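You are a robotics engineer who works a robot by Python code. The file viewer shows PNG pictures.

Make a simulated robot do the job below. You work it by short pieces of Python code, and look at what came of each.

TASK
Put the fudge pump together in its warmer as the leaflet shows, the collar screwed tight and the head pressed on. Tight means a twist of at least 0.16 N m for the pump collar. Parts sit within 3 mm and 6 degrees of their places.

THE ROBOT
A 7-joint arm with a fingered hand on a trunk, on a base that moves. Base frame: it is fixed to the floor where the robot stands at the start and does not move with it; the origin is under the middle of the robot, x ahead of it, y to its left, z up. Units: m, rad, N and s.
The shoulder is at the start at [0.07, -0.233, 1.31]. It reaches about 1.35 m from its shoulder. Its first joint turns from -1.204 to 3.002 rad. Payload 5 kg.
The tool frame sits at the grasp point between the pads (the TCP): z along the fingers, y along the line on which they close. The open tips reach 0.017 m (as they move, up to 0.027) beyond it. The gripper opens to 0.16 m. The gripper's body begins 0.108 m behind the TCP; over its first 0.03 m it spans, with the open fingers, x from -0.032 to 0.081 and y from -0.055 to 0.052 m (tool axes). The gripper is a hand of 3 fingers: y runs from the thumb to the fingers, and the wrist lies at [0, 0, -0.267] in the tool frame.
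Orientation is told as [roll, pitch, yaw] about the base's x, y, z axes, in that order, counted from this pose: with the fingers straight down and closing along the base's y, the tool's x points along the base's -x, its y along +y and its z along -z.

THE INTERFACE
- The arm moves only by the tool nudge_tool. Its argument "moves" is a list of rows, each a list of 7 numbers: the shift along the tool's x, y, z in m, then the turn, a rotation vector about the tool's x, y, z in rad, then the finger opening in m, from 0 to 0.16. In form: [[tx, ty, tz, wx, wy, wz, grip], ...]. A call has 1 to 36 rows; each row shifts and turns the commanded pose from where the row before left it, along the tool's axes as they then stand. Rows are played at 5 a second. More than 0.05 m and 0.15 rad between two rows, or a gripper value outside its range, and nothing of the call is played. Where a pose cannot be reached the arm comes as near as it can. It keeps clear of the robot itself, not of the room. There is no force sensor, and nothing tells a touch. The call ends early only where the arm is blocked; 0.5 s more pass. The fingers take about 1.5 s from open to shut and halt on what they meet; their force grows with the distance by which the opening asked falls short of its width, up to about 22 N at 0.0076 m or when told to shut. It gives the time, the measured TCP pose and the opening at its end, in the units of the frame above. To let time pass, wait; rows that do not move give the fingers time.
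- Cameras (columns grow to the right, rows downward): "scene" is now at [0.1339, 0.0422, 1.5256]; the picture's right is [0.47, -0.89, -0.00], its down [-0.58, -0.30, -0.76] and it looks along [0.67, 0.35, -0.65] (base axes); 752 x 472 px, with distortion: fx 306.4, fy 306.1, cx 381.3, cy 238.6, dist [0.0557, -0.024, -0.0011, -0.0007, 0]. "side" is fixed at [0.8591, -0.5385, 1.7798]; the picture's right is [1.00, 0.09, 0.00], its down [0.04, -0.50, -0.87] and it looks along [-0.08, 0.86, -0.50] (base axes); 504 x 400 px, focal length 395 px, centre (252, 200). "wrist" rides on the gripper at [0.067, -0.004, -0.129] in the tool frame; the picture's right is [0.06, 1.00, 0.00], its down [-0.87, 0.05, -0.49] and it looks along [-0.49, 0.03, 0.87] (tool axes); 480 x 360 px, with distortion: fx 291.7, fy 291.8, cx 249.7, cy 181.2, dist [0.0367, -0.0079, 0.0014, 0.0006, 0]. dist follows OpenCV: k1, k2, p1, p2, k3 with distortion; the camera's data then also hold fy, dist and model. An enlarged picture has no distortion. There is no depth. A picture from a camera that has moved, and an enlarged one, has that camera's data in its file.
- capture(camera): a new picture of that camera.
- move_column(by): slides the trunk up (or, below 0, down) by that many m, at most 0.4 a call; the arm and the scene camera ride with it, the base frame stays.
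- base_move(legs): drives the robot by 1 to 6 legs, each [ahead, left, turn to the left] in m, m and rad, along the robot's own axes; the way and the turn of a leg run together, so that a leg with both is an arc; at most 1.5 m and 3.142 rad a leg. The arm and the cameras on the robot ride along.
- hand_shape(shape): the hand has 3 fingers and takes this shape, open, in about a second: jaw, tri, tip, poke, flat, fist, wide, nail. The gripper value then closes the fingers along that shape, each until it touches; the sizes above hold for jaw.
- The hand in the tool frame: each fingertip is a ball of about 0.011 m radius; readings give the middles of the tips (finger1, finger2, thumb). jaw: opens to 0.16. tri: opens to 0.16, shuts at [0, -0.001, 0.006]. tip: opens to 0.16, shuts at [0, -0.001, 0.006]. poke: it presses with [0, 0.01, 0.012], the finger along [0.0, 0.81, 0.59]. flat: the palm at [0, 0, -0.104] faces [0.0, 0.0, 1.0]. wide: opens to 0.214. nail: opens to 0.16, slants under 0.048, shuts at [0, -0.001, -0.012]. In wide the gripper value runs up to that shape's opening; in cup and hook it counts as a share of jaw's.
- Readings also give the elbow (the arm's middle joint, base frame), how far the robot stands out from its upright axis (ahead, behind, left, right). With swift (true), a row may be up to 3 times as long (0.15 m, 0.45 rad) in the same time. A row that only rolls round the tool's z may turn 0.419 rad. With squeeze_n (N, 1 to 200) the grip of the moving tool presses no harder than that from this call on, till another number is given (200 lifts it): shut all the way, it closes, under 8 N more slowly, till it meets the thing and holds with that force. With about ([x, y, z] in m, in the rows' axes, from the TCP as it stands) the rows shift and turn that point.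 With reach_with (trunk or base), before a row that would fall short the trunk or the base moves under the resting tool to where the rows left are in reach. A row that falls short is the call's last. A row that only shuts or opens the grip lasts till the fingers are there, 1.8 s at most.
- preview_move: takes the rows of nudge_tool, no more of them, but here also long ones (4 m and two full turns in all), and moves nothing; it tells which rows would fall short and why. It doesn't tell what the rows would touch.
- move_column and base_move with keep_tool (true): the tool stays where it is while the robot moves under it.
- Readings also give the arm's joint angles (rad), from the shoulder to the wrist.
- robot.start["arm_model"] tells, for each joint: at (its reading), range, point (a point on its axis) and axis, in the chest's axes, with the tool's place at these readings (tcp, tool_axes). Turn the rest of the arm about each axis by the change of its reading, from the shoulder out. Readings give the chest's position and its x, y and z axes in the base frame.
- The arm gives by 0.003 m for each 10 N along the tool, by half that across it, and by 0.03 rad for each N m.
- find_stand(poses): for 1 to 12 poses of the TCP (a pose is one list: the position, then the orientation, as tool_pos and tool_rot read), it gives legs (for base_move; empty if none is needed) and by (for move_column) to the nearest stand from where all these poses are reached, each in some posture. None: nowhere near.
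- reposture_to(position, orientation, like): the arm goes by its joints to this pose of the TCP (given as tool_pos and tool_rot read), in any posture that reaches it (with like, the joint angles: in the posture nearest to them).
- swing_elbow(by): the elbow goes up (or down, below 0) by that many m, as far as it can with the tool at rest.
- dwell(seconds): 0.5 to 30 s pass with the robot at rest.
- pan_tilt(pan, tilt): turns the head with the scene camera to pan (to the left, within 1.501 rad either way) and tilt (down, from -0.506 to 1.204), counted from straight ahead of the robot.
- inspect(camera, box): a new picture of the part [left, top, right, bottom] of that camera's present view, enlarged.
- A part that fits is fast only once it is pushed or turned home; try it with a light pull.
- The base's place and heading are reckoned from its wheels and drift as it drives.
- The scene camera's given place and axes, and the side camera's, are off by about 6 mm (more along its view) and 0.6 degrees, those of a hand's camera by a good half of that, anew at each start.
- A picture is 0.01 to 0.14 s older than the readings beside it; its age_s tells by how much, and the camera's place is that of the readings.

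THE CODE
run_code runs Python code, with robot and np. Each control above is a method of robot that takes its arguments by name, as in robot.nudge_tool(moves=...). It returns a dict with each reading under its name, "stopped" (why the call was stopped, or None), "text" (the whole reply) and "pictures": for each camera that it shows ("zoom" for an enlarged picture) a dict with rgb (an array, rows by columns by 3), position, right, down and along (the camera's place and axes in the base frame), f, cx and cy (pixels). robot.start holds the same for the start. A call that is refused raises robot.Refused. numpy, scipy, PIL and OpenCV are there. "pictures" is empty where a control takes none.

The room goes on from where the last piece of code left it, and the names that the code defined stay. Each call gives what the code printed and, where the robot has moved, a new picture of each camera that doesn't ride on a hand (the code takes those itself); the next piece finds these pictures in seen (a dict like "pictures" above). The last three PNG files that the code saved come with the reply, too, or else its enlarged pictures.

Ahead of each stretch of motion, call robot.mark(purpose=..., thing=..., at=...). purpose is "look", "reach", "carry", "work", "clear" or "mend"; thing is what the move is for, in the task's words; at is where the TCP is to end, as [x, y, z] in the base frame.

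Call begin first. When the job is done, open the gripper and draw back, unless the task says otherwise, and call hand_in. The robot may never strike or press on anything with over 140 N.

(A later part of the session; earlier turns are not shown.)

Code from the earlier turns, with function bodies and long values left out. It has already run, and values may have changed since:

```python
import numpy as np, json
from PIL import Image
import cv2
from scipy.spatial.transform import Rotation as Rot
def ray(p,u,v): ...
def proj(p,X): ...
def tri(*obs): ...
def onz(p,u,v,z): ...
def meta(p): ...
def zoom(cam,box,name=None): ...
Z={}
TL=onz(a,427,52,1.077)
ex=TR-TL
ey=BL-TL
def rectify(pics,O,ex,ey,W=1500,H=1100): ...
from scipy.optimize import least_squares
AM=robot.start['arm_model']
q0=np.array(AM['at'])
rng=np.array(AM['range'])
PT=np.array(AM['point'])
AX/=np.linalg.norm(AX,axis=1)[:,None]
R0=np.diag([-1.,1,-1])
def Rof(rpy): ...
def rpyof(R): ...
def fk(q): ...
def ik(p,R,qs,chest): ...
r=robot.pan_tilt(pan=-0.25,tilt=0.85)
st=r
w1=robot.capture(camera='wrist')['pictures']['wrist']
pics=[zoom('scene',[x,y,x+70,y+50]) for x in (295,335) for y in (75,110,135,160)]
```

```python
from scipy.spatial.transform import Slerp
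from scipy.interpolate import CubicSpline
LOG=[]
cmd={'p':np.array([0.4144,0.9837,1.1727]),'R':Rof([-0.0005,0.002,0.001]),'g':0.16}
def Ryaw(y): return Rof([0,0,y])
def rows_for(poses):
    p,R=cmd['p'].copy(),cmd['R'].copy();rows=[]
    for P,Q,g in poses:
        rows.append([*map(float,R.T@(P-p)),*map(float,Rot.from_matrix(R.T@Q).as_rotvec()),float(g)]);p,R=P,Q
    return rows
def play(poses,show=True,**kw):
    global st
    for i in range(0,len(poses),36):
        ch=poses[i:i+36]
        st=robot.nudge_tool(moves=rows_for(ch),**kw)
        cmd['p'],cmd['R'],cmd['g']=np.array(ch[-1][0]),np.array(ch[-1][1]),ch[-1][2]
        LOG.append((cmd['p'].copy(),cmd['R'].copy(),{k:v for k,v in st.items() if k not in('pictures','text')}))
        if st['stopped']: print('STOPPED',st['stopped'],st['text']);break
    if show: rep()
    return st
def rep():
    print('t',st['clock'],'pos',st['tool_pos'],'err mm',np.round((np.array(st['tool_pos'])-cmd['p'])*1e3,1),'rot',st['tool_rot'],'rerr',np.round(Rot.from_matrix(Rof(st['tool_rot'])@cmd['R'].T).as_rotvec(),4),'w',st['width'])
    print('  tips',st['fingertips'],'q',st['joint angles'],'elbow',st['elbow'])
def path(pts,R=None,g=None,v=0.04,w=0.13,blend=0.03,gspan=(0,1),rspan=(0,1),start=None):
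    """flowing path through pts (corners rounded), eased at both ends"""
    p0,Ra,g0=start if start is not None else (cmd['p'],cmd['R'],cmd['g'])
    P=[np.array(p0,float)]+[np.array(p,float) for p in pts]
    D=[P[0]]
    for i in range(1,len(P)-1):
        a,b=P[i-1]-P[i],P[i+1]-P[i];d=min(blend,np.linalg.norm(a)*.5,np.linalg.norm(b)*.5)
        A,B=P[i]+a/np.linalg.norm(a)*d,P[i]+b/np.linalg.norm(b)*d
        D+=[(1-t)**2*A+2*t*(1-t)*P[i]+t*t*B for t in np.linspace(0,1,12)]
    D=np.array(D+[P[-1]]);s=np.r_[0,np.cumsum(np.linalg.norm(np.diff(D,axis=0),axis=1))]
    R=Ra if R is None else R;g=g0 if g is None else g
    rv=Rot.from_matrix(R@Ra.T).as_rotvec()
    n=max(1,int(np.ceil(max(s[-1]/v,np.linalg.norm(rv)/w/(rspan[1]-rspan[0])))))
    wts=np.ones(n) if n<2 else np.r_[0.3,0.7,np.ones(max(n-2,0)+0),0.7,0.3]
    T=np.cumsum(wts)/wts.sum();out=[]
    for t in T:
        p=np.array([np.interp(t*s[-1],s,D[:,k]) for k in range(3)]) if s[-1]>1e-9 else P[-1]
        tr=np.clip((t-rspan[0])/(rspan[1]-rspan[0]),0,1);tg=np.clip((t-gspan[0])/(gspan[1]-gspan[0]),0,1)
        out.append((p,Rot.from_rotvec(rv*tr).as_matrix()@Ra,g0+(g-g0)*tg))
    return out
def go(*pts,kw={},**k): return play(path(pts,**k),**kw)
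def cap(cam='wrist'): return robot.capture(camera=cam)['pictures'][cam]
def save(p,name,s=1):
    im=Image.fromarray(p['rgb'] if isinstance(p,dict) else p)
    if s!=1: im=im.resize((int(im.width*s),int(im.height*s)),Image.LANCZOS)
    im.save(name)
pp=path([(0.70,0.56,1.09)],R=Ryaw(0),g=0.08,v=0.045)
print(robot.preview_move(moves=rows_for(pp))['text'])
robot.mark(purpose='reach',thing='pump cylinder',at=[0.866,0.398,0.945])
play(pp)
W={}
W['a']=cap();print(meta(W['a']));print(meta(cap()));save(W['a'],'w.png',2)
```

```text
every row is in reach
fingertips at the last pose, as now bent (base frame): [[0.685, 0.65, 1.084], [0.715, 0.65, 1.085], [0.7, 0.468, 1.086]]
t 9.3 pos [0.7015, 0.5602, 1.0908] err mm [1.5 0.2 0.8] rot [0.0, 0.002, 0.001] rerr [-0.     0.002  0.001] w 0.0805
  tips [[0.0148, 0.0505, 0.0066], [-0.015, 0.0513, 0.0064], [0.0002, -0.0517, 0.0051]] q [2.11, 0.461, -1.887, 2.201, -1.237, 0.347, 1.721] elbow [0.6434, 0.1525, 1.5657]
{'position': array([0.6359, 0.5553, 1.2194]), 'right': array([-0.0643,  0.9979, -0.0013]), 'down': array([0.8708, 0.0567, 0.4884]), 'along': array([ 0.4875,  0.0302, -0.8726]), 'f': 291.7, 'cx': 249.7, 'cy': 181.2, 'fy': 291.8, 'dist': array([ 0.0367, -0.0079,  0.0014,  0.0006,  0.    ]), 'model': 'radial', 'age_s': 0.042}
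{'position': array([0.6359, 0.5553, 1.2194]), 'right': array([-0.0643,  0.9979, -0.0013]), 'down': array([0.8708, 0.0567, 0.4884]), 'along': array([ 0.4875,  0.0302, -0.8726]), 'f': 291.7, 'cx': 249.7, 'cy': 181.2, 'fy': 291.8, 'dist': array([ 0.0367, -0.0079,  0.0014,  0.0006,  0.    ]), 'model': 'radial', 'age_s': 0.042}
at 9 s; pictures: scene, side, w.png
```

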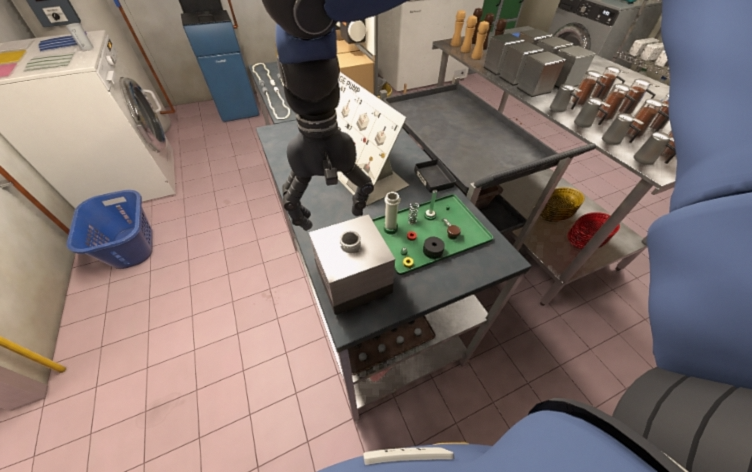

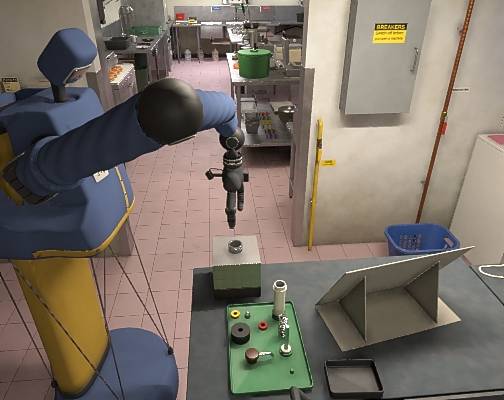

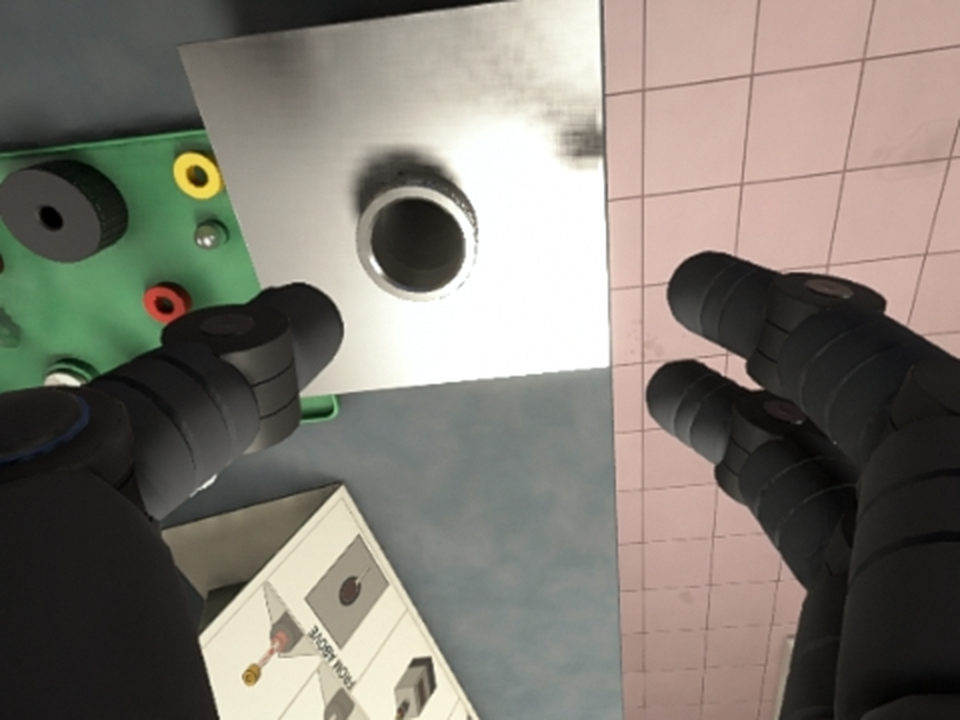

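```python
import time
SZ={'wrist':(480,360),'scene':(752,472),'side':(504,400)}
def zat(cam,X,k=6,base=None):
    base=base if base is not None else cap(cam)
    u,v=proj(base,X) if len(X)==3 else X
    w,h=SZ[cam][0]/k,SZ[cam][1]/k
    l=np.clip(u-w/2,0,SZ[cam][0]-w);t=np.clip(v-h/2,0,SZ[cam][1]-h)
    p=zoom(cam,[round(l),round(t),round(l+w),round(t+h)]);p['cam']=cam;p['shot']=len(LOG)
    return p
def sheet(ps,name,cols=3,s=1):
    ims=[p['rgb'] if isinstance(p,dict) else p for p in ps]
    h=max(i.shape[0] for i in ims);w=max(i.shape[1] for i in ims);rows=(len(ims)+cols-1)//cols
    out=np.zeros((rows*h,min(cols,len(ims))*w,3),np.uint8)
    for k,i in enumerate(ims): out[k//cols*h:k//cols*h+i.shape[0],k%cols*w:k%cols*w+i.shape[1]]=i
    save(out,name,s)
OBJ={'neck':[0.71,0.54,0.994],'cyl':[0.866,0.398,0.953],'rod':[0.892,0.26,0.919],'yellow':[0.726,0.3855,0.83],'red':[0.818,0.346,0.828],'collar':[0.754,0.301,0.848],'head':[0.795,0.223,0.843],'ball':[0.766,0.385,0.83],'spring':[0.88,0.325,0.89]}
t0=time.time()
A={}
A['neck']=zat('wrist',(209,120),4.5,W['a']);A['yellow']=zat('wrist',(100,100),6,W['a']);A['red']=zat('wrist',(83,150),6,W['a']);A['collar']=zat('wrist',(35,106),5,W['a'])
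A['c1']=zat('wrist',(90,25),6,W['a']);A['c2']=zat('wrist',(304,183),6,W['a'])
sheet(list(A.values()),'a.png')
sc=cap('scene');sd=cap('side');print(meta(sc))
B={n:zat('scene',X,6,sc) for n,X in [('neck',OBJ['neck']),('cyl',[0.87,0.36,0.89]),('front',[0.77,0.32,0.83]),('rod',[0.85,0.25,0.86])]}
sheet(list(B.values()),'b.png',2)
C={n:zat('side',X,6,sd) for n,X in [('neck',OBJ['neck']),('cyl',[0.87,0.37,0.89]),('front',[0.77,0.33,0.83]),('rod',[0.85,0.25,0.86])]}
sheet(list(C.values()),'c.png',2)
print(time.time()-t0,A['neck']['f'],B['neck']['f'],C['neck']['f'])
```

```text
{'position': array([0.2574, 0.5774, 1.514 ]), 'right': array([-0.2441, -0.9697, -0.0017]), 'down': array([-0.7305,  0.185 , -0.6574]), 'along': array([ 0.6378, -0.1592, -0.7535]), 'f': 306.4, 'cx': 381.3, 'cy': 238.6, 'fy': 306.1, 'dist': array([ 0.0557, -0.024 , -0.0011, -0.0007,  0.    ]), 'model': 'radial', 'age_s': 0.021}
12.537492513656616 1311.8 1829.0 2357.0
at 9 s; pictures: a.png, b.png, c.png
```

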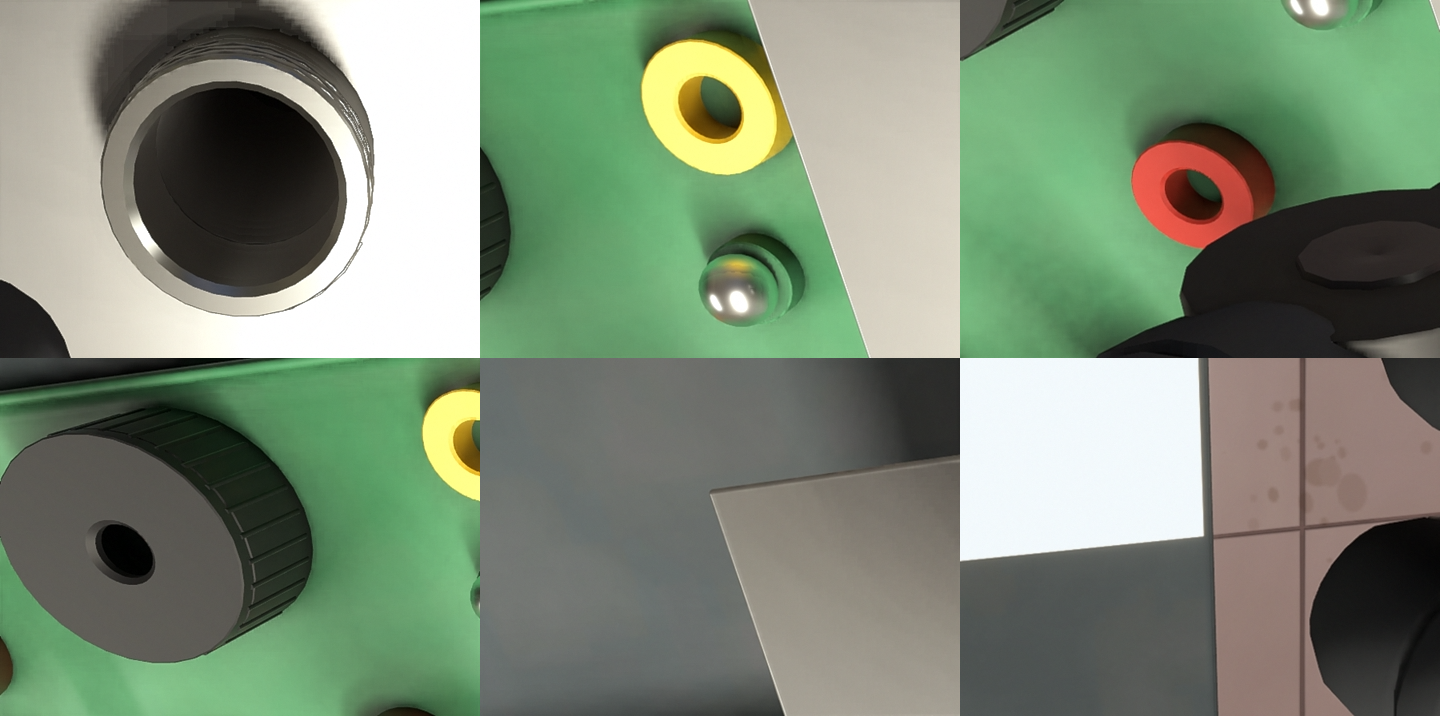

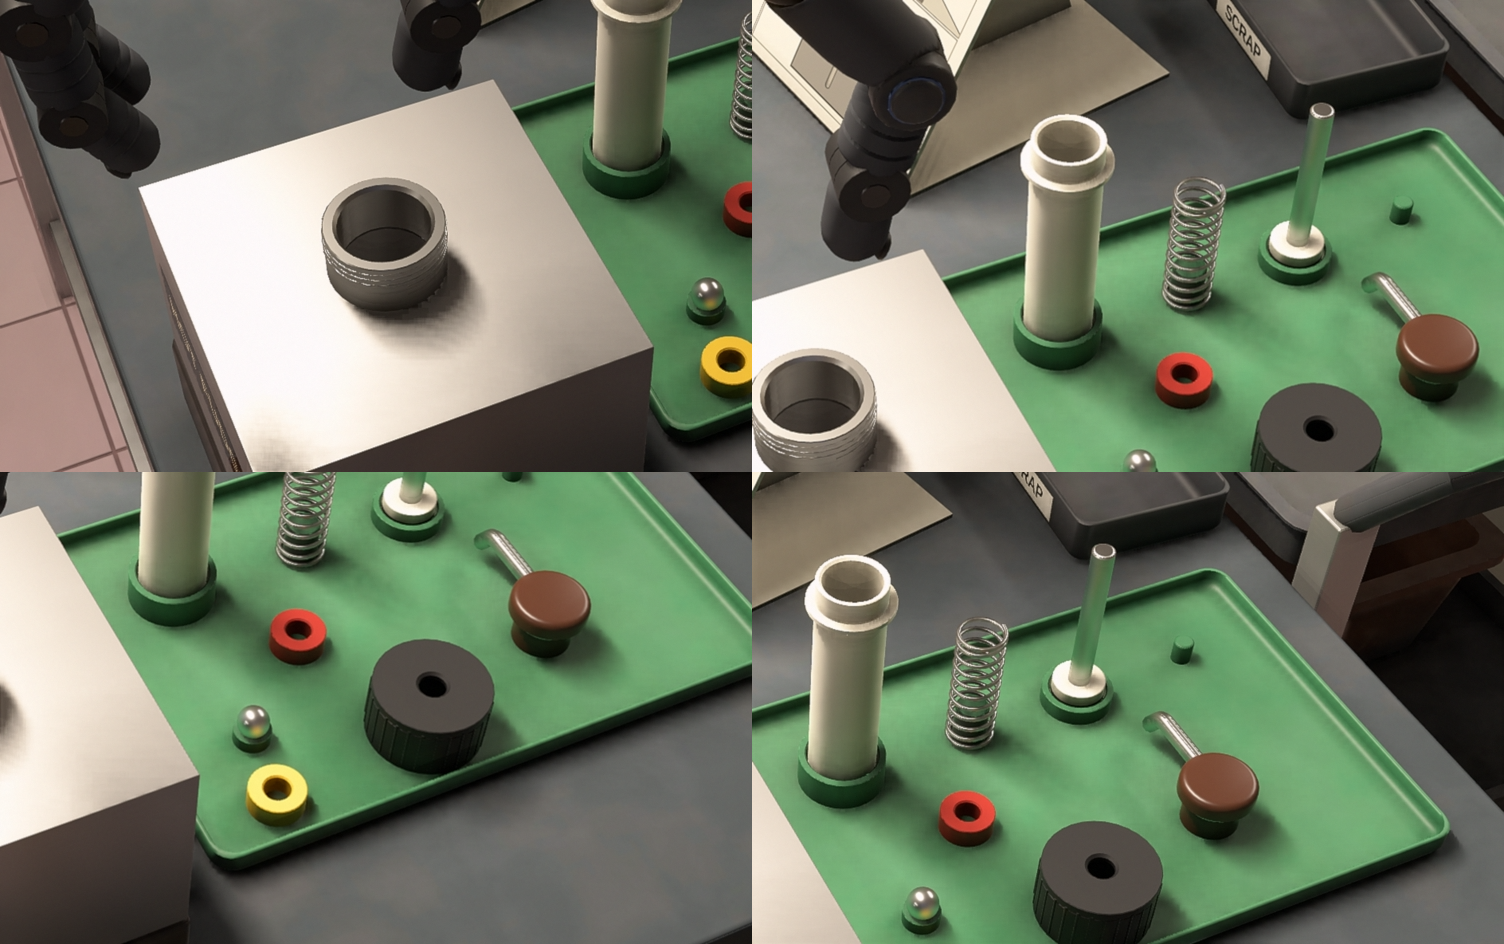

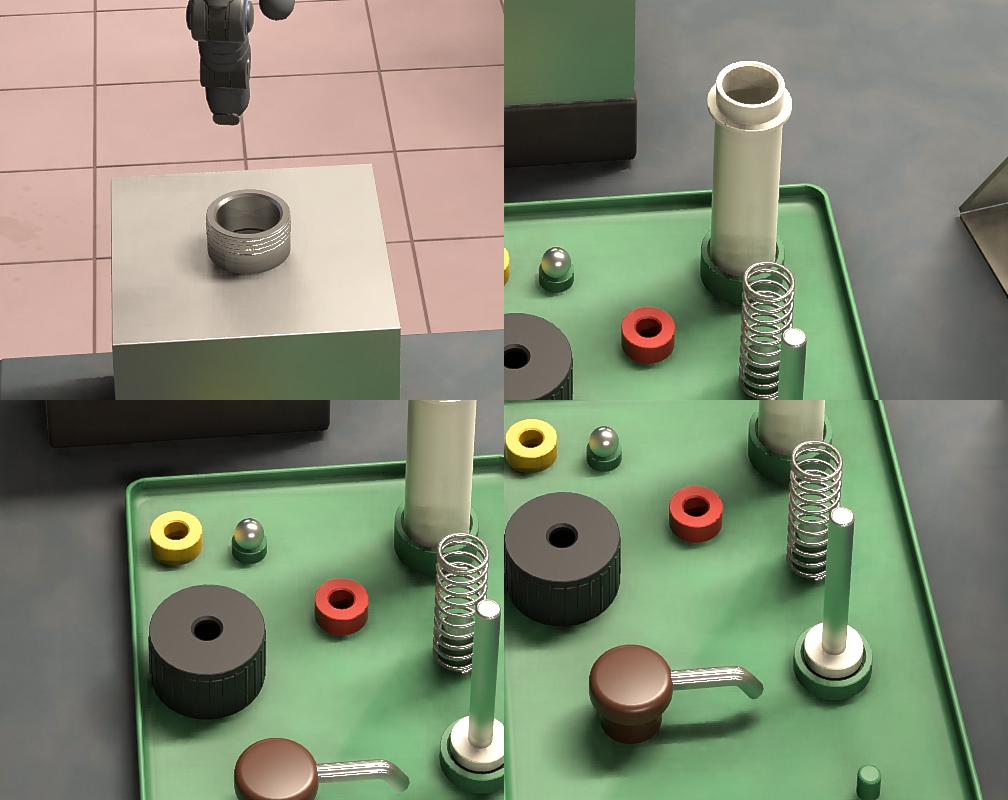

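```python
robot.mark(purpose='reach',thing='pump cylinder',at=[0.866,0.398,0.945])
go((0.82,0.44,1.06),(0.862,0.398,1.01),g=0.07,v=0.04)
W['b']=cap();print(meta(W['b']));save(W['b'],'w.png',2)
```

```text
t 11.6 pos [0.8612, 0.3975, 1.0119] err mm [-0.8 -0.5  1.9] rot [0.001, 0.003, 0.001] rerr [0.001 0.003 0.001] w 0.0704
  tips [[0.0149, 0.0459, 0.0067], [-0.0149, 0.0461, 0.0055], [-0.0003, -0.0472, 0.0057]] q [2.035, 0.632, -2.105, 1.897, -1.22, 0.271, 1.213] elbow [0.6217, 0.0635, 1.5056]
{'position': array([0.7942, 0.3917, 1.141 ]), 'right': array([-0.0643,  0.9979,  0.0007]), 'down': array([0.8711, 0.0557, 0.4879]), 'along': array([ 0.4868,  0.032 , -0.8729]), 'f': 291.7, 'cx': 249.7, 'cy': 181.2, 'fy': 291.8, 'dist': array([ 0.0367, -0.0079,  0.0014,  0.0006,  0.    ]), 'model': 'radial', 'age_s': 0.025}
at 12 s; pictures: scene, side, w.png
```

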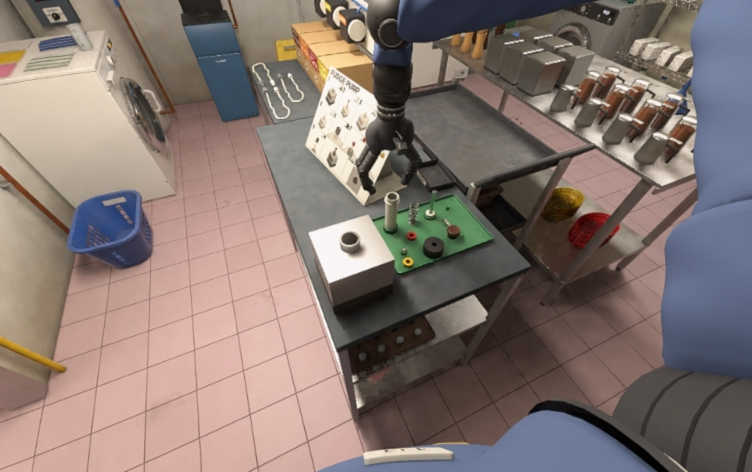

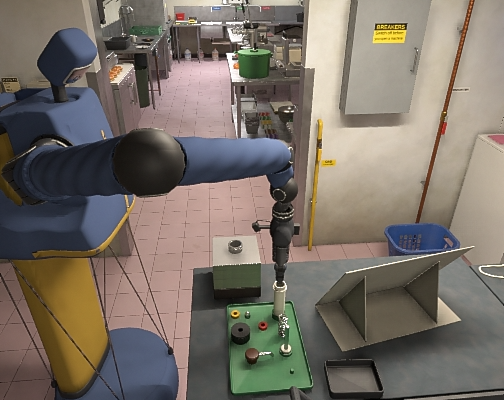

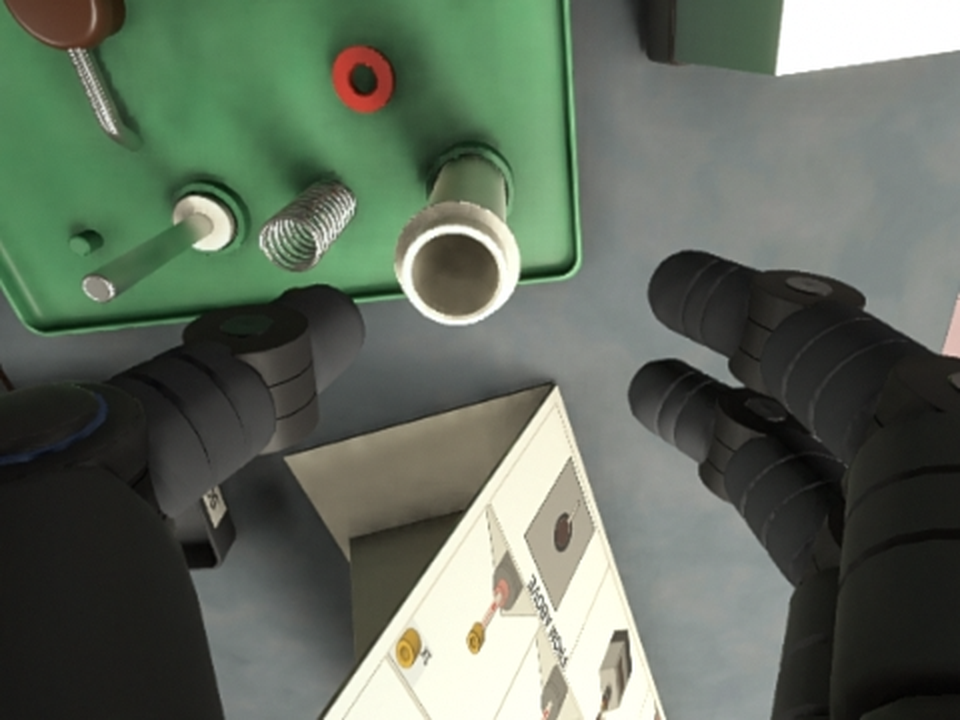

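```python
Bb={}
for n,uv,k in [('cyl',(229,118),3.6),('red',(181,40),6),('spring',(154,112),6),('rod',(78,122),4.5),('c3',(388,37),6),('head',(45,35),4.5),('thumb',(160,163),6),('f1',(348,148),6),('f2',(335,200),6)]:
    Bb[n]=zat('wrist',uv,k,W['b'])
sheet(list(Bb.values()),'a.png')
sc=cap('scene');sd=cap('side');print(meta(sc))
Bs={'cyl':zat('scene',[0.865,0.398,0.95],6,sc),'neck':zat('scene',[0.70,0.53,0.97],6,sc)}
Bd={'cyl':zat('side',[0.865,0.398,0.93],6,sd)}
sheet([Bs['cyl'],Bs['neck'],Bd['cyl']],'b.png',2)
```

```text
{'position': array([0.2579, 0.576 , 1.5142]), 'right': array([-0.2441, -0.9698, -0.0026]), 'down': array([-0.7307,  0.1856, -0.657 ]), 'along': array([ 0.6376, -0.1585, -0.7539]), 'f': 306.4, 'cx': 381.3, 'cy': 238.6, 'fy': 306.1, 'dist': array([ 0.0557, -0.024 , -0.0011, -0.0007,  0.    ]), 'model': 'radial', 'age_s': 0.037}
at 12 s; pictures: a.png, b.png
```

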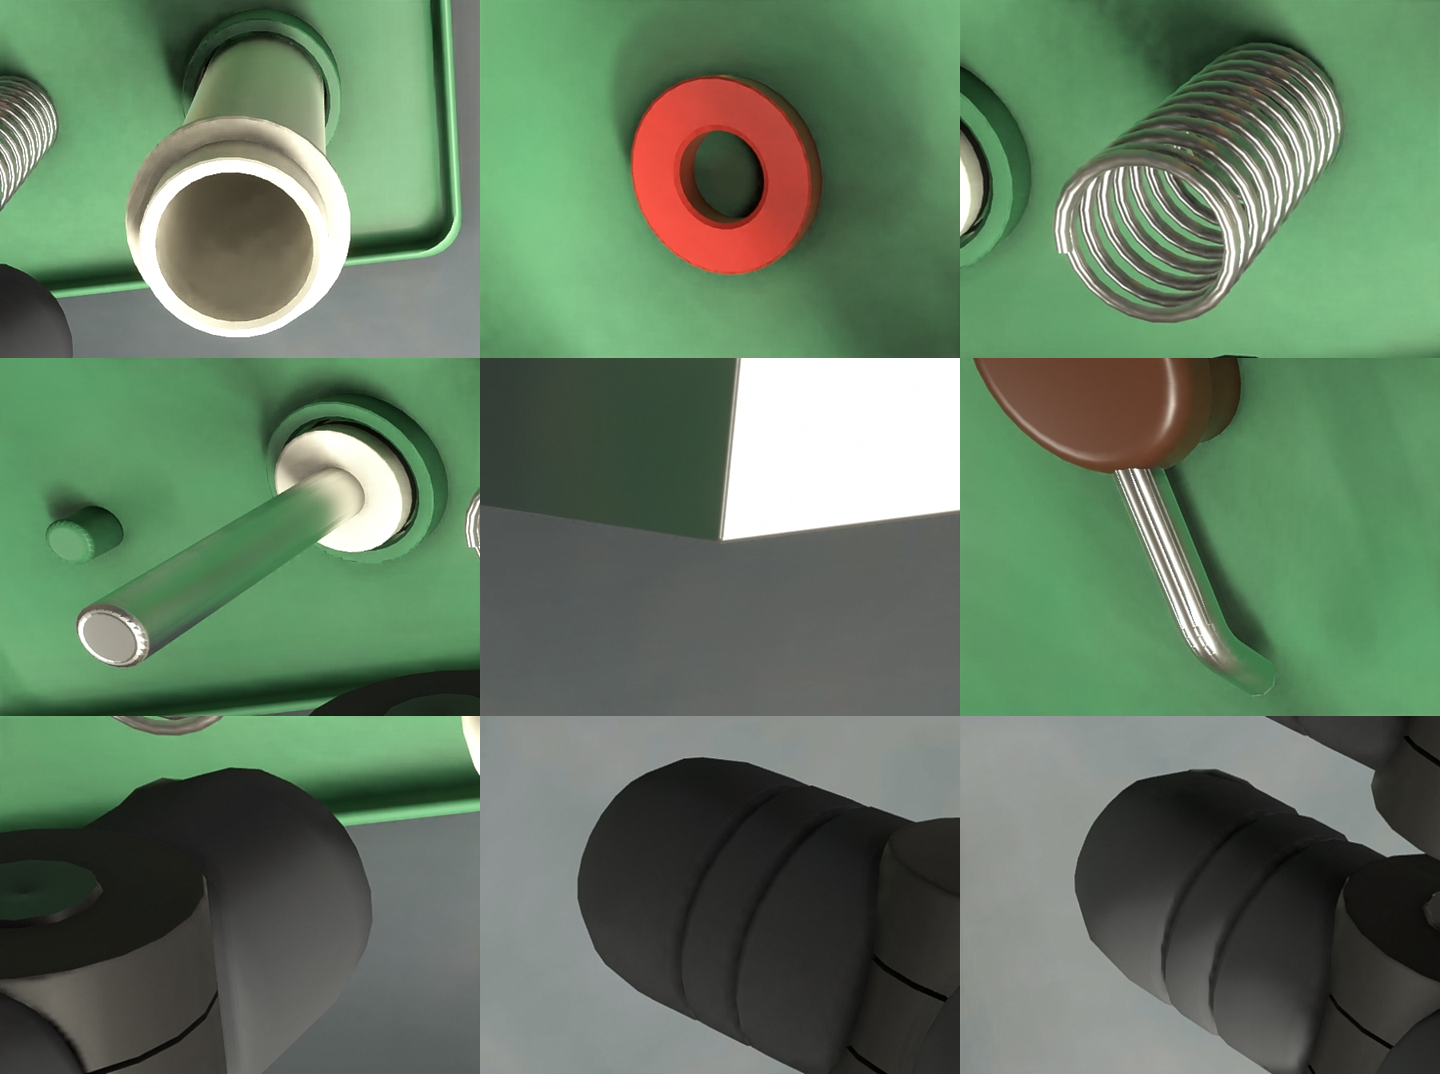

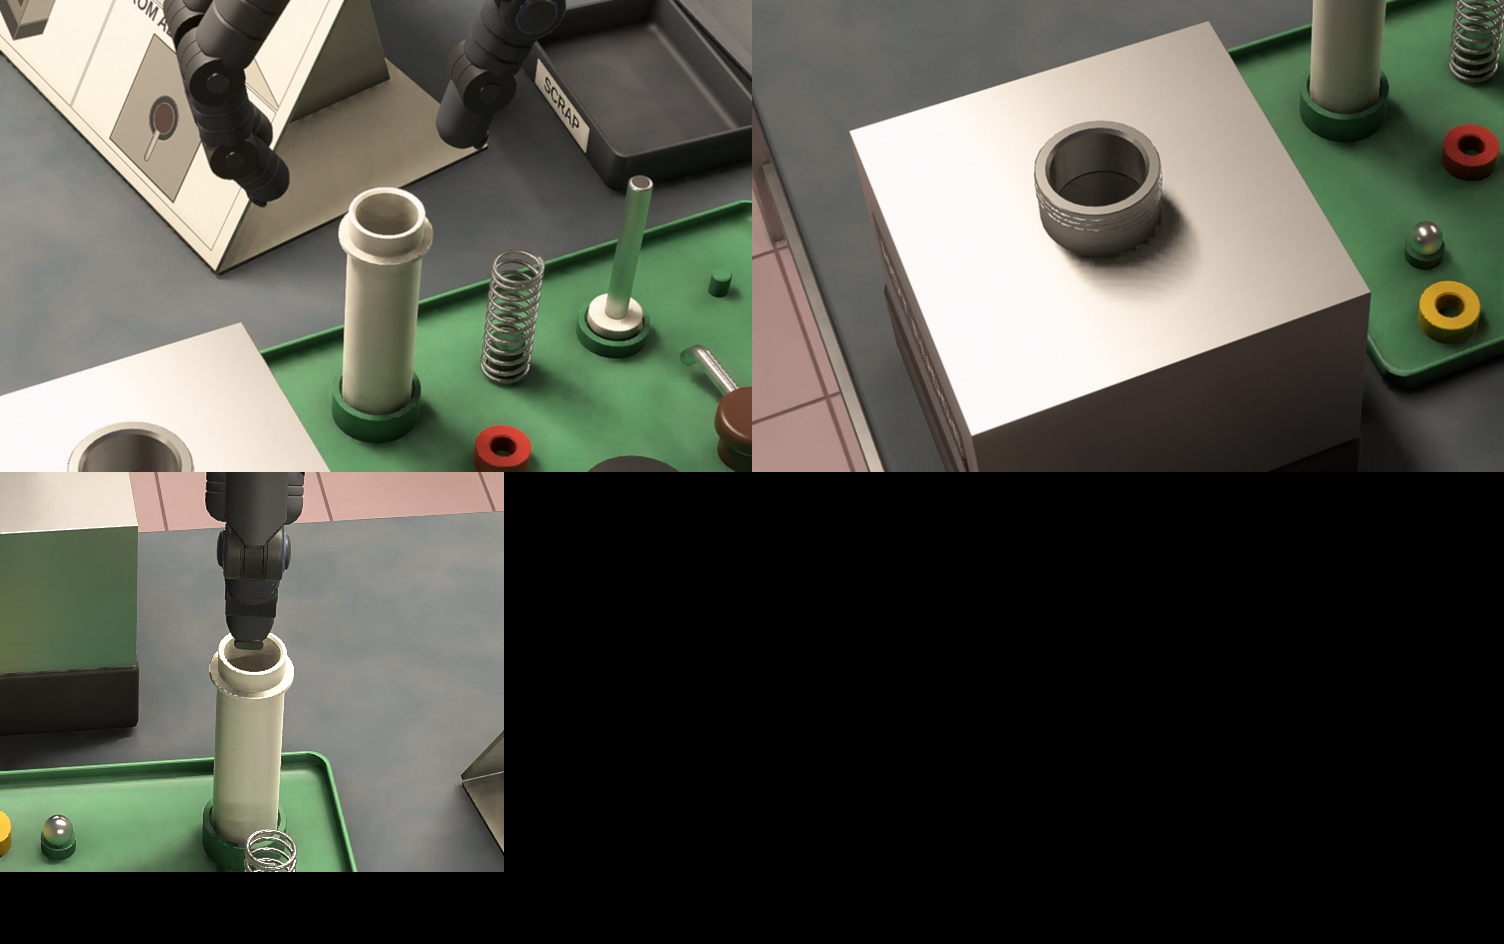

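```python
def camR(p):
    M=np.array([p['right'],p['down'],p['along']]).T
    U,_,V=np.linalg.svd(M);return U@V
PTS=[]
def addp(p,**k):
    for n,uv in k.items(): PTS.append((p,n,np.array(uv,float)))
addp(A['neck'],neck=(236,186));addp(A['yellow'],yellow=(229.5,106.5),ball=(259,290));addp(A['red'],red=(232,193));addp(A['collar'],collar=(120,194))
addp(A['c1'],cmm=(231,135));addp(A['c2'],cpp=(244,178))
addp(B['neck'],neck=(384,224),cpp=(139,188),cpm=(493,80),cmm=(653,347),ball=(708,293))
addp(B['cyl'],cyl=(317,140),rod=(570,110),red=(433,373),collar=(567,429),head=(686,343),peg=(650,204),spring=(448,193));addp(B['front'],yellow=(277,317),ball=(255,249))
addp(C['neck'],neck=(248,212),cmp=(111,178),cpp=(372,165),cmm=(113,343),cpm=(400,328))
addp(C['cyl'],cyl=(246,83),ball=(52,262),red=(144,326),rod=(290,337),spring=(266,280));addp(C['front'],yellow=(176,130),collar=(207,228));addp(C['rod'],head=(126,275),peg=(365,374))
addp(Bb['cyl'],cyl=(236.5,246));addp(Bb['red'],red=(242,174));addp(Bb['spring'],spring=(190,238));addp(Bb['rod'],rod=(108,279),peg=(70,182));addp(Bb['c3'],cpm=(241,183))
addp(Bs['cyl'],cyl=(386,213),rod=(641,183),red=(503,446),cpm=(241,323));addp(Bs['neck'],neck=(345,167),cpp=(98,131),cpm=(457,21),cmm=(618,292),cmp=(220,435),ball=(674,237),yellow=(698,304))
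X0={n:np.array(v,float) for n,v in OBJ.items()};X0.update(cmm=np.array([.647,.449,.967]),cpm=np.array([.80,.478,.967]),cpp=np.array([.774,.632,.967]),cmp=np.array([.62,.603,.967]),peg=np.array([.909,.193,.825]))
def key(p): return (p['cam'],p['shot'] if p['cam']!='side' else 0)
PAR={}
def campose(p,P=None):
    P=PAR if P is None else P
    m=P.get(('m',p['cam']),np.zeros(6));n=P.get(('n',)+key(p),np.zeros(6));R=camR(p)
    return np.array(p['position'])+R@m[:3]+n[:3],Rot.from_rotvec(n[3:]).as_matrix()@R@Rot.from_rotvec(m[3:]).as_matrix()
def pj(p,X,P=None,cp=None):
    o,R=campose(p,P) if cp is None else cp
    c=(np.asarray(X)-o)@R
    return c[...,:2]/c[...,2:]*p['f']+[p['cx'],p['cy']]
def solve(P,free,fun,loss='soft_l1'):
    sz=[np.size(P[k]) for k in free];ix=np.r_[0,np.cumsum(sz)]
    def un(x):
        Q=dict(P)
        for i,k in enumerate(free): Q[k]=x[ix[i]:ix[i+1]]
        return Q
    s=least_squares(lambda x:fun(un(x)),np.concatenate([np.ravel(P[k]) for k in free]),loss=loss,f_scale=2,x_scale=1e-3)
    cov=np.linalg.pinv(s.jac.T@s.jac);sd=np.sqrt(np.diag(cov))
    return un(s.x),{k:sd[ix[i]:ix[i+1]] for i,k in enumerate(free)},s
SIG={('m','wrist'):[.003]*3+[.006]*3,('m','scene'):[.006]*3+[.0105]*3,('m','side'):[.012]*3+[.015]*3}
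for k in SIG: PAR[k]=np.zeros(6)
for p,n,uv in PTS:
    if p['cam']!='side': PAR[('n',)+key(p)]=np.zeros(6);SIG[('n',)+key(p)]=[.0007]*3+[.001]*3
    PAR[n]=X0[n]
def res(P):
    r=[(pj(p,P[n],P)-uv)/(1.0 if n not in('spring','head') else 3) for p,n,uv in PTS]
    r+=[P[k]/np.array(s) for k,s in SIG.items()]
    zc=np.array([P[c][2] for c in('cmm','cpm','cpp','cmp')]);r.append((zc-zc.mean())/.0002)
    return np.concatenate(r)
PAR,SD,s=solve(PAR,list(PAR),res)
for k in PAR: print(k,PAR[k],SD[k])
print(s.cost);print([(p['cam'],n,np.round(pj(p,PAR[n])-uv,1).tolist()) for p,n,uv in PTS if np.abs(pj(p,PAR[n])-uv).max()>1.5])
```

```text
('m', 'wrist') [ 0.0001 -0.0004  0.0018 -0.0006  0.0012  0.0042] [0.0027 0.0027 0.0029 0.0032 0.0034 0.0038]
('m', 'scene') [ 0.0002 -0.0051 -0.0074 -0.009   0.0136 -0.0094] [0.0032 0.0032 0.0036 0.0031 0.0034 0.0036]
('m', 'side') [-0.0057  0.004   0.001   0.0033  0.0039 -0.0032] [0.0063 0.0054 0.0057 0.0037 0.0046 0.0034]
('n', 'wrist', 1) [-0.0002 -0.0002 -0.0004 -0.0002 -0.0001 -0.0003] [0.0006 0.0007 0.0006 0.0009 0.0009 0.0009]
neck [0.7092 0.5275 0.9954] [0.0029 0.0028 0.0031]
yellow [0.7264 0.3704 0.8357] [0.003  0.003  0.0035]
ball [0.7658 0.37   0.8372] [0.003  0.003  0.0035]
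red [0.817  0.3309 0.8362] [0.0031 0.0031 0.0035]
collar [0.7528 0.2869 0.8565] [0.003  0.0031 0.0035]
cmm [0.6481 0.4374 0.9695] [0.0029 0.0028 0.0031]
cpp [0.7734 0.6175 0.9695] [0.0031 0.003  0.0032]
('n', 'scene', 1) [ 0.0001  0.      0.     -0.      0.     -0.0001] [0.0006 0.0006 0.0006 0.0009 0.0008 0.0009]
cpm [0.8004 0.4649 0.9695] [0.0029 0.0029 0.0031]
cyl [0.8635 0.383  0.9592] [0.003  0.0029 0.0032]
rod [0.8893 0.2452 0.9286] [0.0031 0.0031 0.0033]
head [0.7935 0.2092 0.8526] [0.0033 0.0034 0.0038]
peg [0.9064 0.1782 0.8357] [0.0033 0.0033 0.0036]
spring [0.8778 0.3096 0.8972] [0.0031 0.0031 0.0036]
cmp [0.6205 0.5898 0.9695] [0.003  0.0029 0.0032]
('n', 'wrist', 2) [0.0002 0.0002 0.0003 0.0002 0.0001 0.0002] [0.0007 0.0007 0.0006 0.001  0.001  0.0009]
('n', 'scene', 2) [-0.0001 -0.      0.0001 -0.0001  0.0001  0.0001] [0.0006 0.0006 0.0006 0.0009 0.0008 0.0009]
15.935403516194576
[('scene', 'ball', [-1.5, 0.0])]
at 12 s; pictures: none, as the robot has not moved
```

```python
from scipy.ndimage import map_coordinates,gaussian_filter
def circ(c,r,n=72,ax=(0,0,1)):
    ax=np.array(ax,float);ax/=np.linalg.norm(ax);e1=np.cross([0,1,0],ax);e1/=np.linalg.norm(e1);e2=np.cross(ax,e1)
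    t=np.linspace(0,2*np.pi,n,endpoint=False);return np.array(c)+r*(np.cos(t)[:,None]*e1+np.sin(t)[:,None]*e2)
def sph(p,c,r,n=72,P=None):
    o,_=campose(p,P);d=np.array(c)-o;D=np.linalg.norm(d)
    return circ(o+d*(1-r*r/D/D),r*np.sqrt(1-r*r/D/D),n,d)
def over(p,curves,pts=(),s=2):
    im=cv2.resize(p['rgb'],None,fx=s,fy=s,interpolation=cv2.INTER_CUBIC)
    cols=[(255,0,255),(0,255,255),(255,128,0),(0,80,255),(255,0,0),(255,255,0)]
    for i,cv in enumerate(curves):
        uv=pj(p,cv) if np.shape(cv)[-1]==3 else np.array(cv)
        for q in np.atleast_2d(uv):
            if np.all(np.abs(q)<5000): cv2.circle(im,(int(round(((q[0]+.5)*s-.5)*16)),int(round(((q[1]+.5)*s-.5)*16))),18,cols[i%6],-1,cv2.LINE_AA,4)
    return im
def toolpose(shot):
    d=LOG[shot-1][2];return np.array(d['tool_pos']),Rof(d['tool_rot'])
tp,tR=toolpose(2)
tips=np.array([[0.015,0.046,0.006],[-0.015,0.046,0.006],[0,-0.047,0.0053]])
sheet([over(Bb[n],[sph(Bb[n],tp+tR@t,0.011)]) for n,t in zip(['f1','f2','thumb'],tips)]+[over(Bs['cyl'],[sph(Bs['cyl'],tp+tR@t,0.011,36) for t in tips],s=1),over(Bd['cyl'],[sph(Bd['cyl'],tp+tR@t,0.011,36) for t in tips],s=1.8)],'a.png',2)
```

```text
at 12 s; pictures: none, as the robot has not moved
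```

View /workdir/runs/start0/a.png

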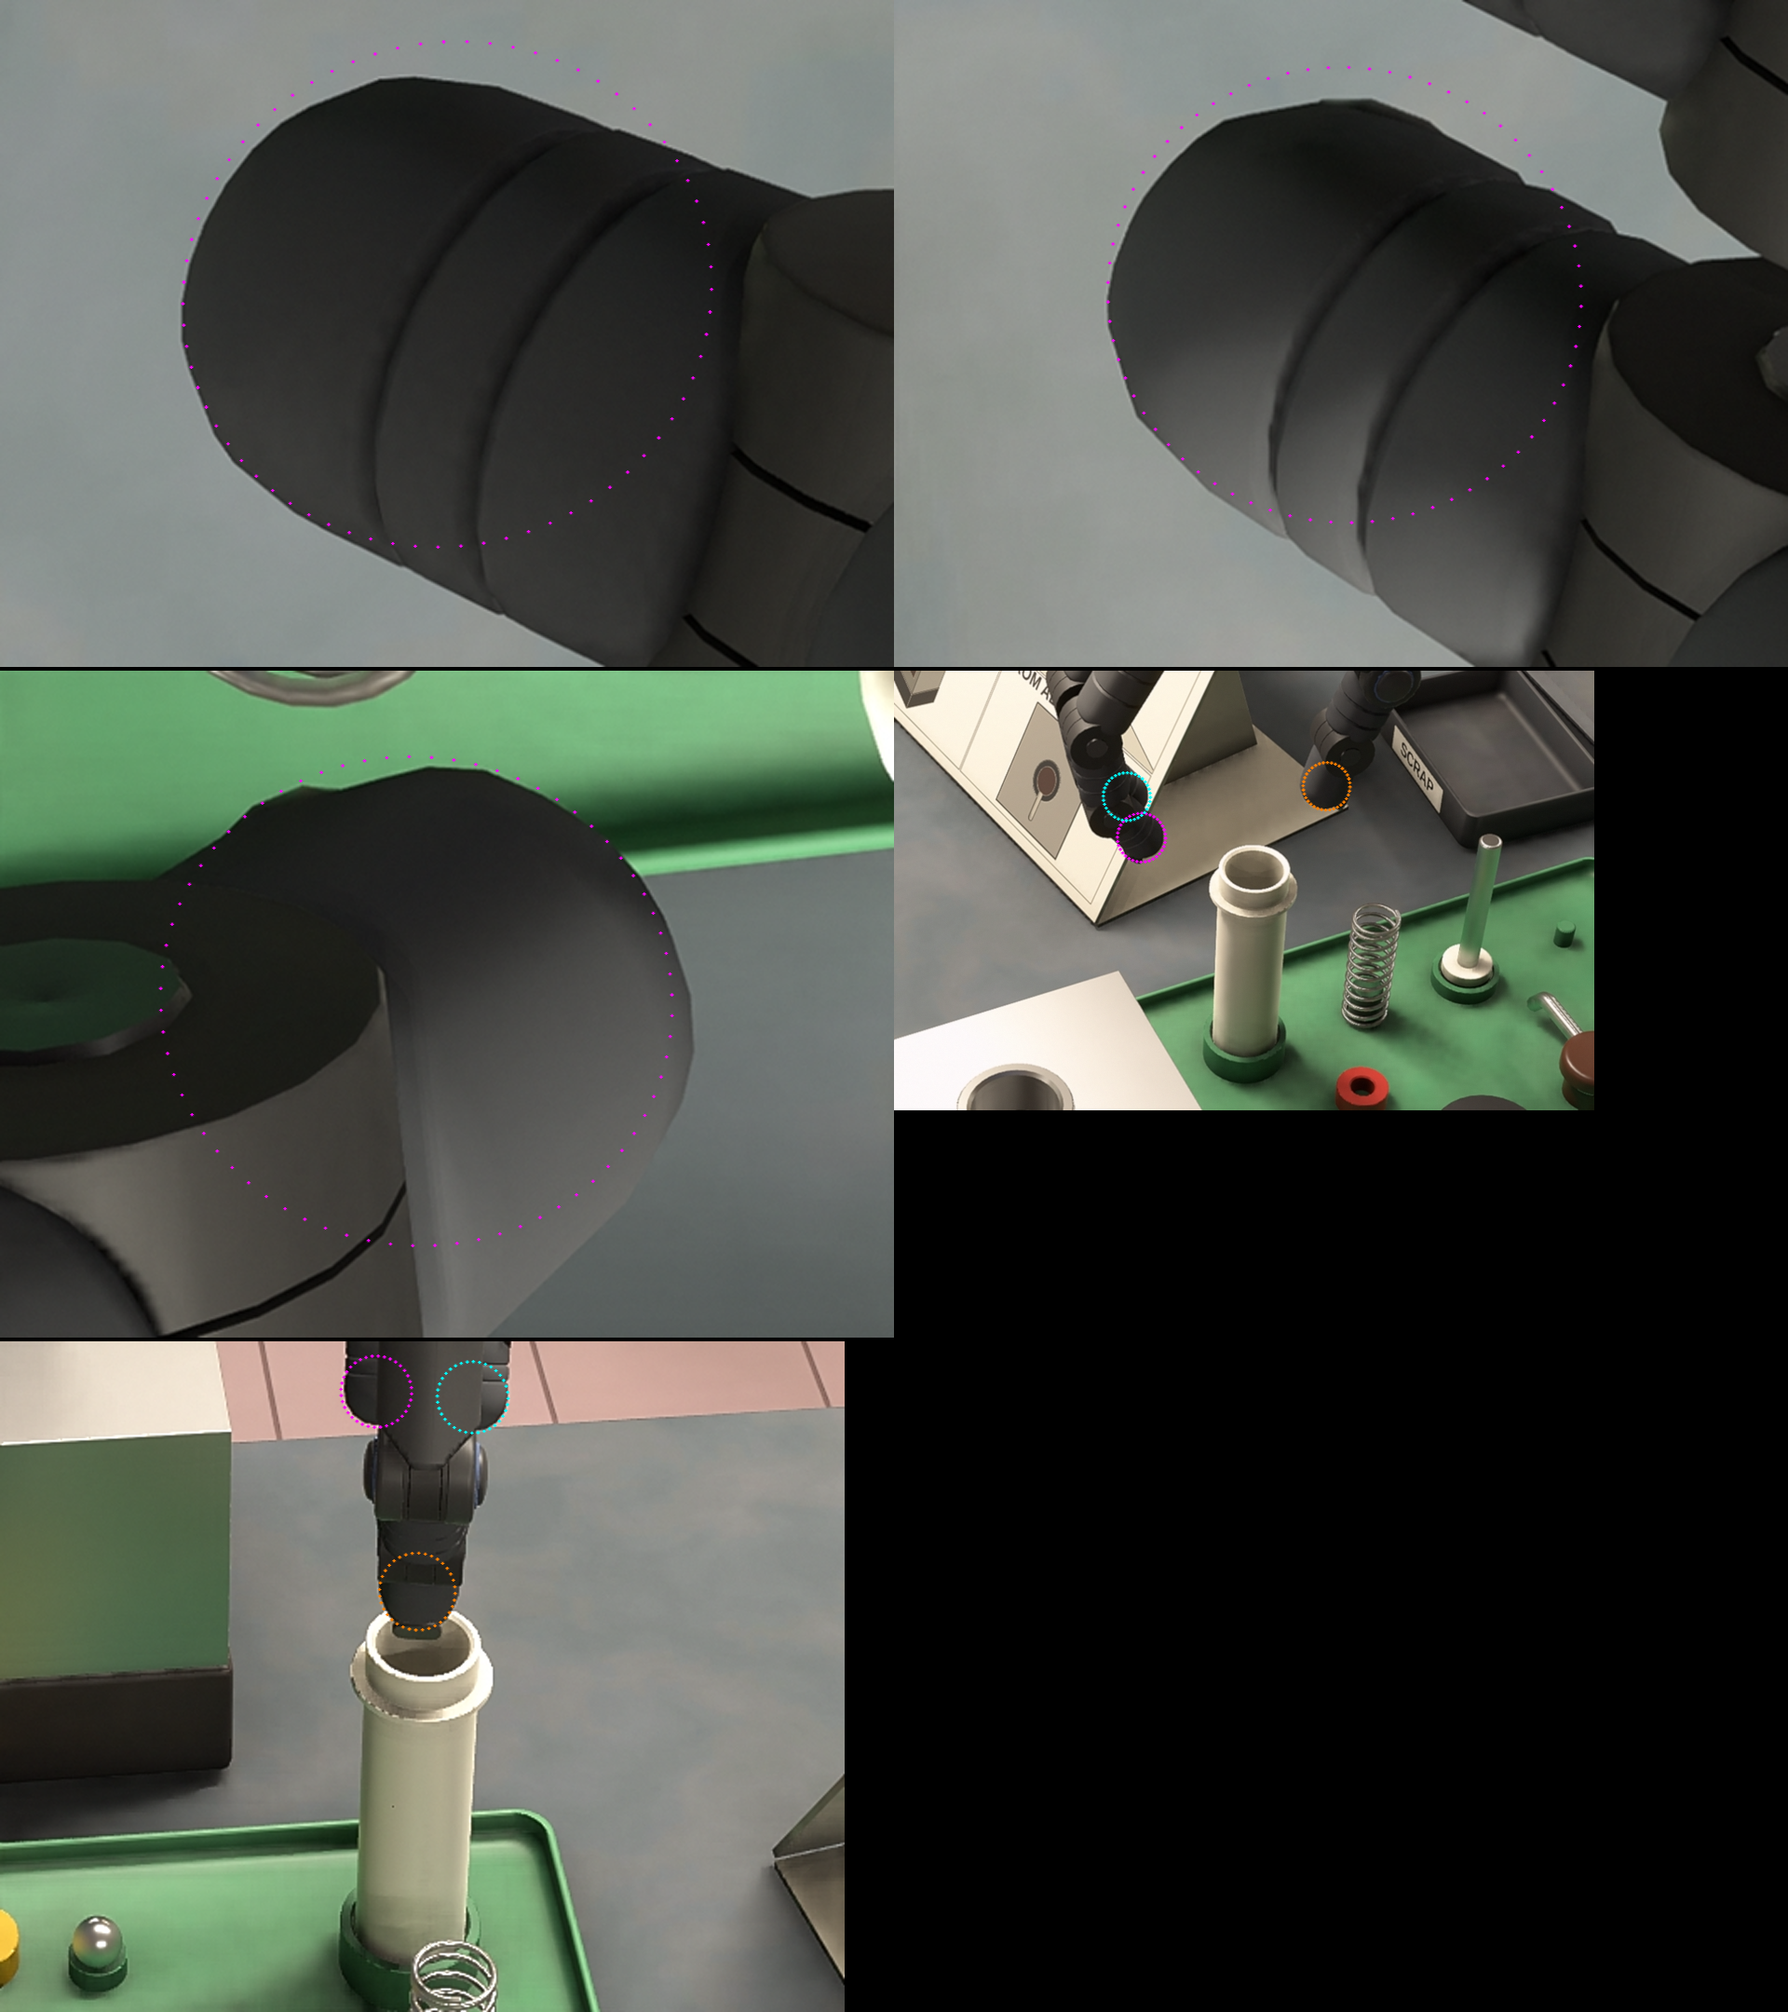

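```python
def rayc(p,u,v,P=None):
    o,R=campose(p,P);d=R@np.array([(u-p['cx'])/p['f'],(v-p['cy'])/p['f'],1]);return o,d/np.linalg.norm(d)
def onzc(p,u,v,z):
    o,d=rayc(p,u,v);return o+d*(z-o[2])/d[2]
def rad(p,c,uvs): return [round(float(np.linalg.norm((onzc(p,*uv,c[2])-c)[:2]))*1e3,1) for uv in uvs]
def zon(p,c,r,uv,side=-1):
    # height where the ray meets the upright cylinder about c
    o,d=rayc(p,*uv);a=d[:2]@d[:2];e=(o-c)[:2];b=e@d[:2];q=b*b-a*(e@e-r*r)
    t=(-b+side*np.sqrt(max(q,0)))/a;return round(float(o[2]+t*d[2]),4)
def lat(p,c,uv):
    o,d=rayc(p,*uv);n=np.cross(d,[0,0,1]);n/=np.linalg.norm(n);return round(float((o-c)@n)*1e3,1)
P=PAR
print('neck out',rad(A['neck'],P['neck'],[(104,190),(369,190),(236,58),(240,316)]),'chamf',rad(A['neck'],P['neck'],[(124,190),(347,190),(236,81),(240,296)]))
print('cyl out',rad(Bb['cyl'],P['cyl'],[(139,247),(334,247),(236,157),(238,337)]),'in',rad(Bb['cyl'],P['cyl'],[(156,247),(315,247),(236,172),(238,321)]))
print('flange lat',[lat(Bd['cyl'],P['cyl'],uv) for uv in [(209,198),(294,200),(216,250),(283,250),(213,350),(279,350),(202,360),(286,360)]])
print('red',rad(Bb['red'],P['red'],[(152,174),(334,174),(240,76),(250,274)]),rad(Bb['red'],P['red'],[(200,174),(284,174)]))
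print('yellow',rad(A['yellow'],P['yellow'],[(161,95),(298,118),(215,39),(245,174)]))
print('collar',rad(A['collar'],P['collar'],[(244,220),(165,304),(70,76)]),rad(A['collar'],P['collar'],[(85,190),(155,200)]))
def K(n,r,dz=0,n_=48): return circ(P[n]+[0,0,dz],r,n_)
cy=[K('cyl',.016),K('cyl',.020,-.012),K('cyl',.020,-.015),K('cyl',.021,-.118),K('cyl',.021,-.135)]
sheet([over(Bd['cyl'],cy),over(Bb['cyl'],cy)],'a.png',2)
cv=[K('red',.0125),K('red',.0125,-.012),K('yellow',.0125),K('yellow',.0125,-.012),K('collar',.027),K('collar',.027,-.032),sph(B['front'],P['ball'],.008,36),K('head',.018),K('head',.013,-.028)]
save(over(B['front'],cv),'b.png')
cv=[K('spring',.011),K('spring',.011,-.073),K('rod',.005,0,20),K('rod',.012,-.089),K('rod',.017,-.095),K('rod',.017,-.104),K('peg',.005,0,20),K('peg',.005,-.011,20)]
save(over(B['cyl'],cv+cy),'c.png')
```

```text
neck out [23.0, 23.1, 22.0, 24.4] chamf [19.5, 19.3, 18.2, 20.4]
cyl out [17.7, 17.7, 16.5, 18.2] in [14.6, 14.3, 13.9, 14.8]
flange lat [-20.9, 22.6, -16.2, 18.5, -15.5, 19.7, -21.1, 23.7]
red [13.9, 14.3, 13.4, 14.4] [6.5, 6.6]
yellow [14.1, 14.1, 13.7, 14.2]
collar [29.2, 28.6, 28.3] [8.5, 8.2]
at 12 s; pictures: b.png, c.png
```

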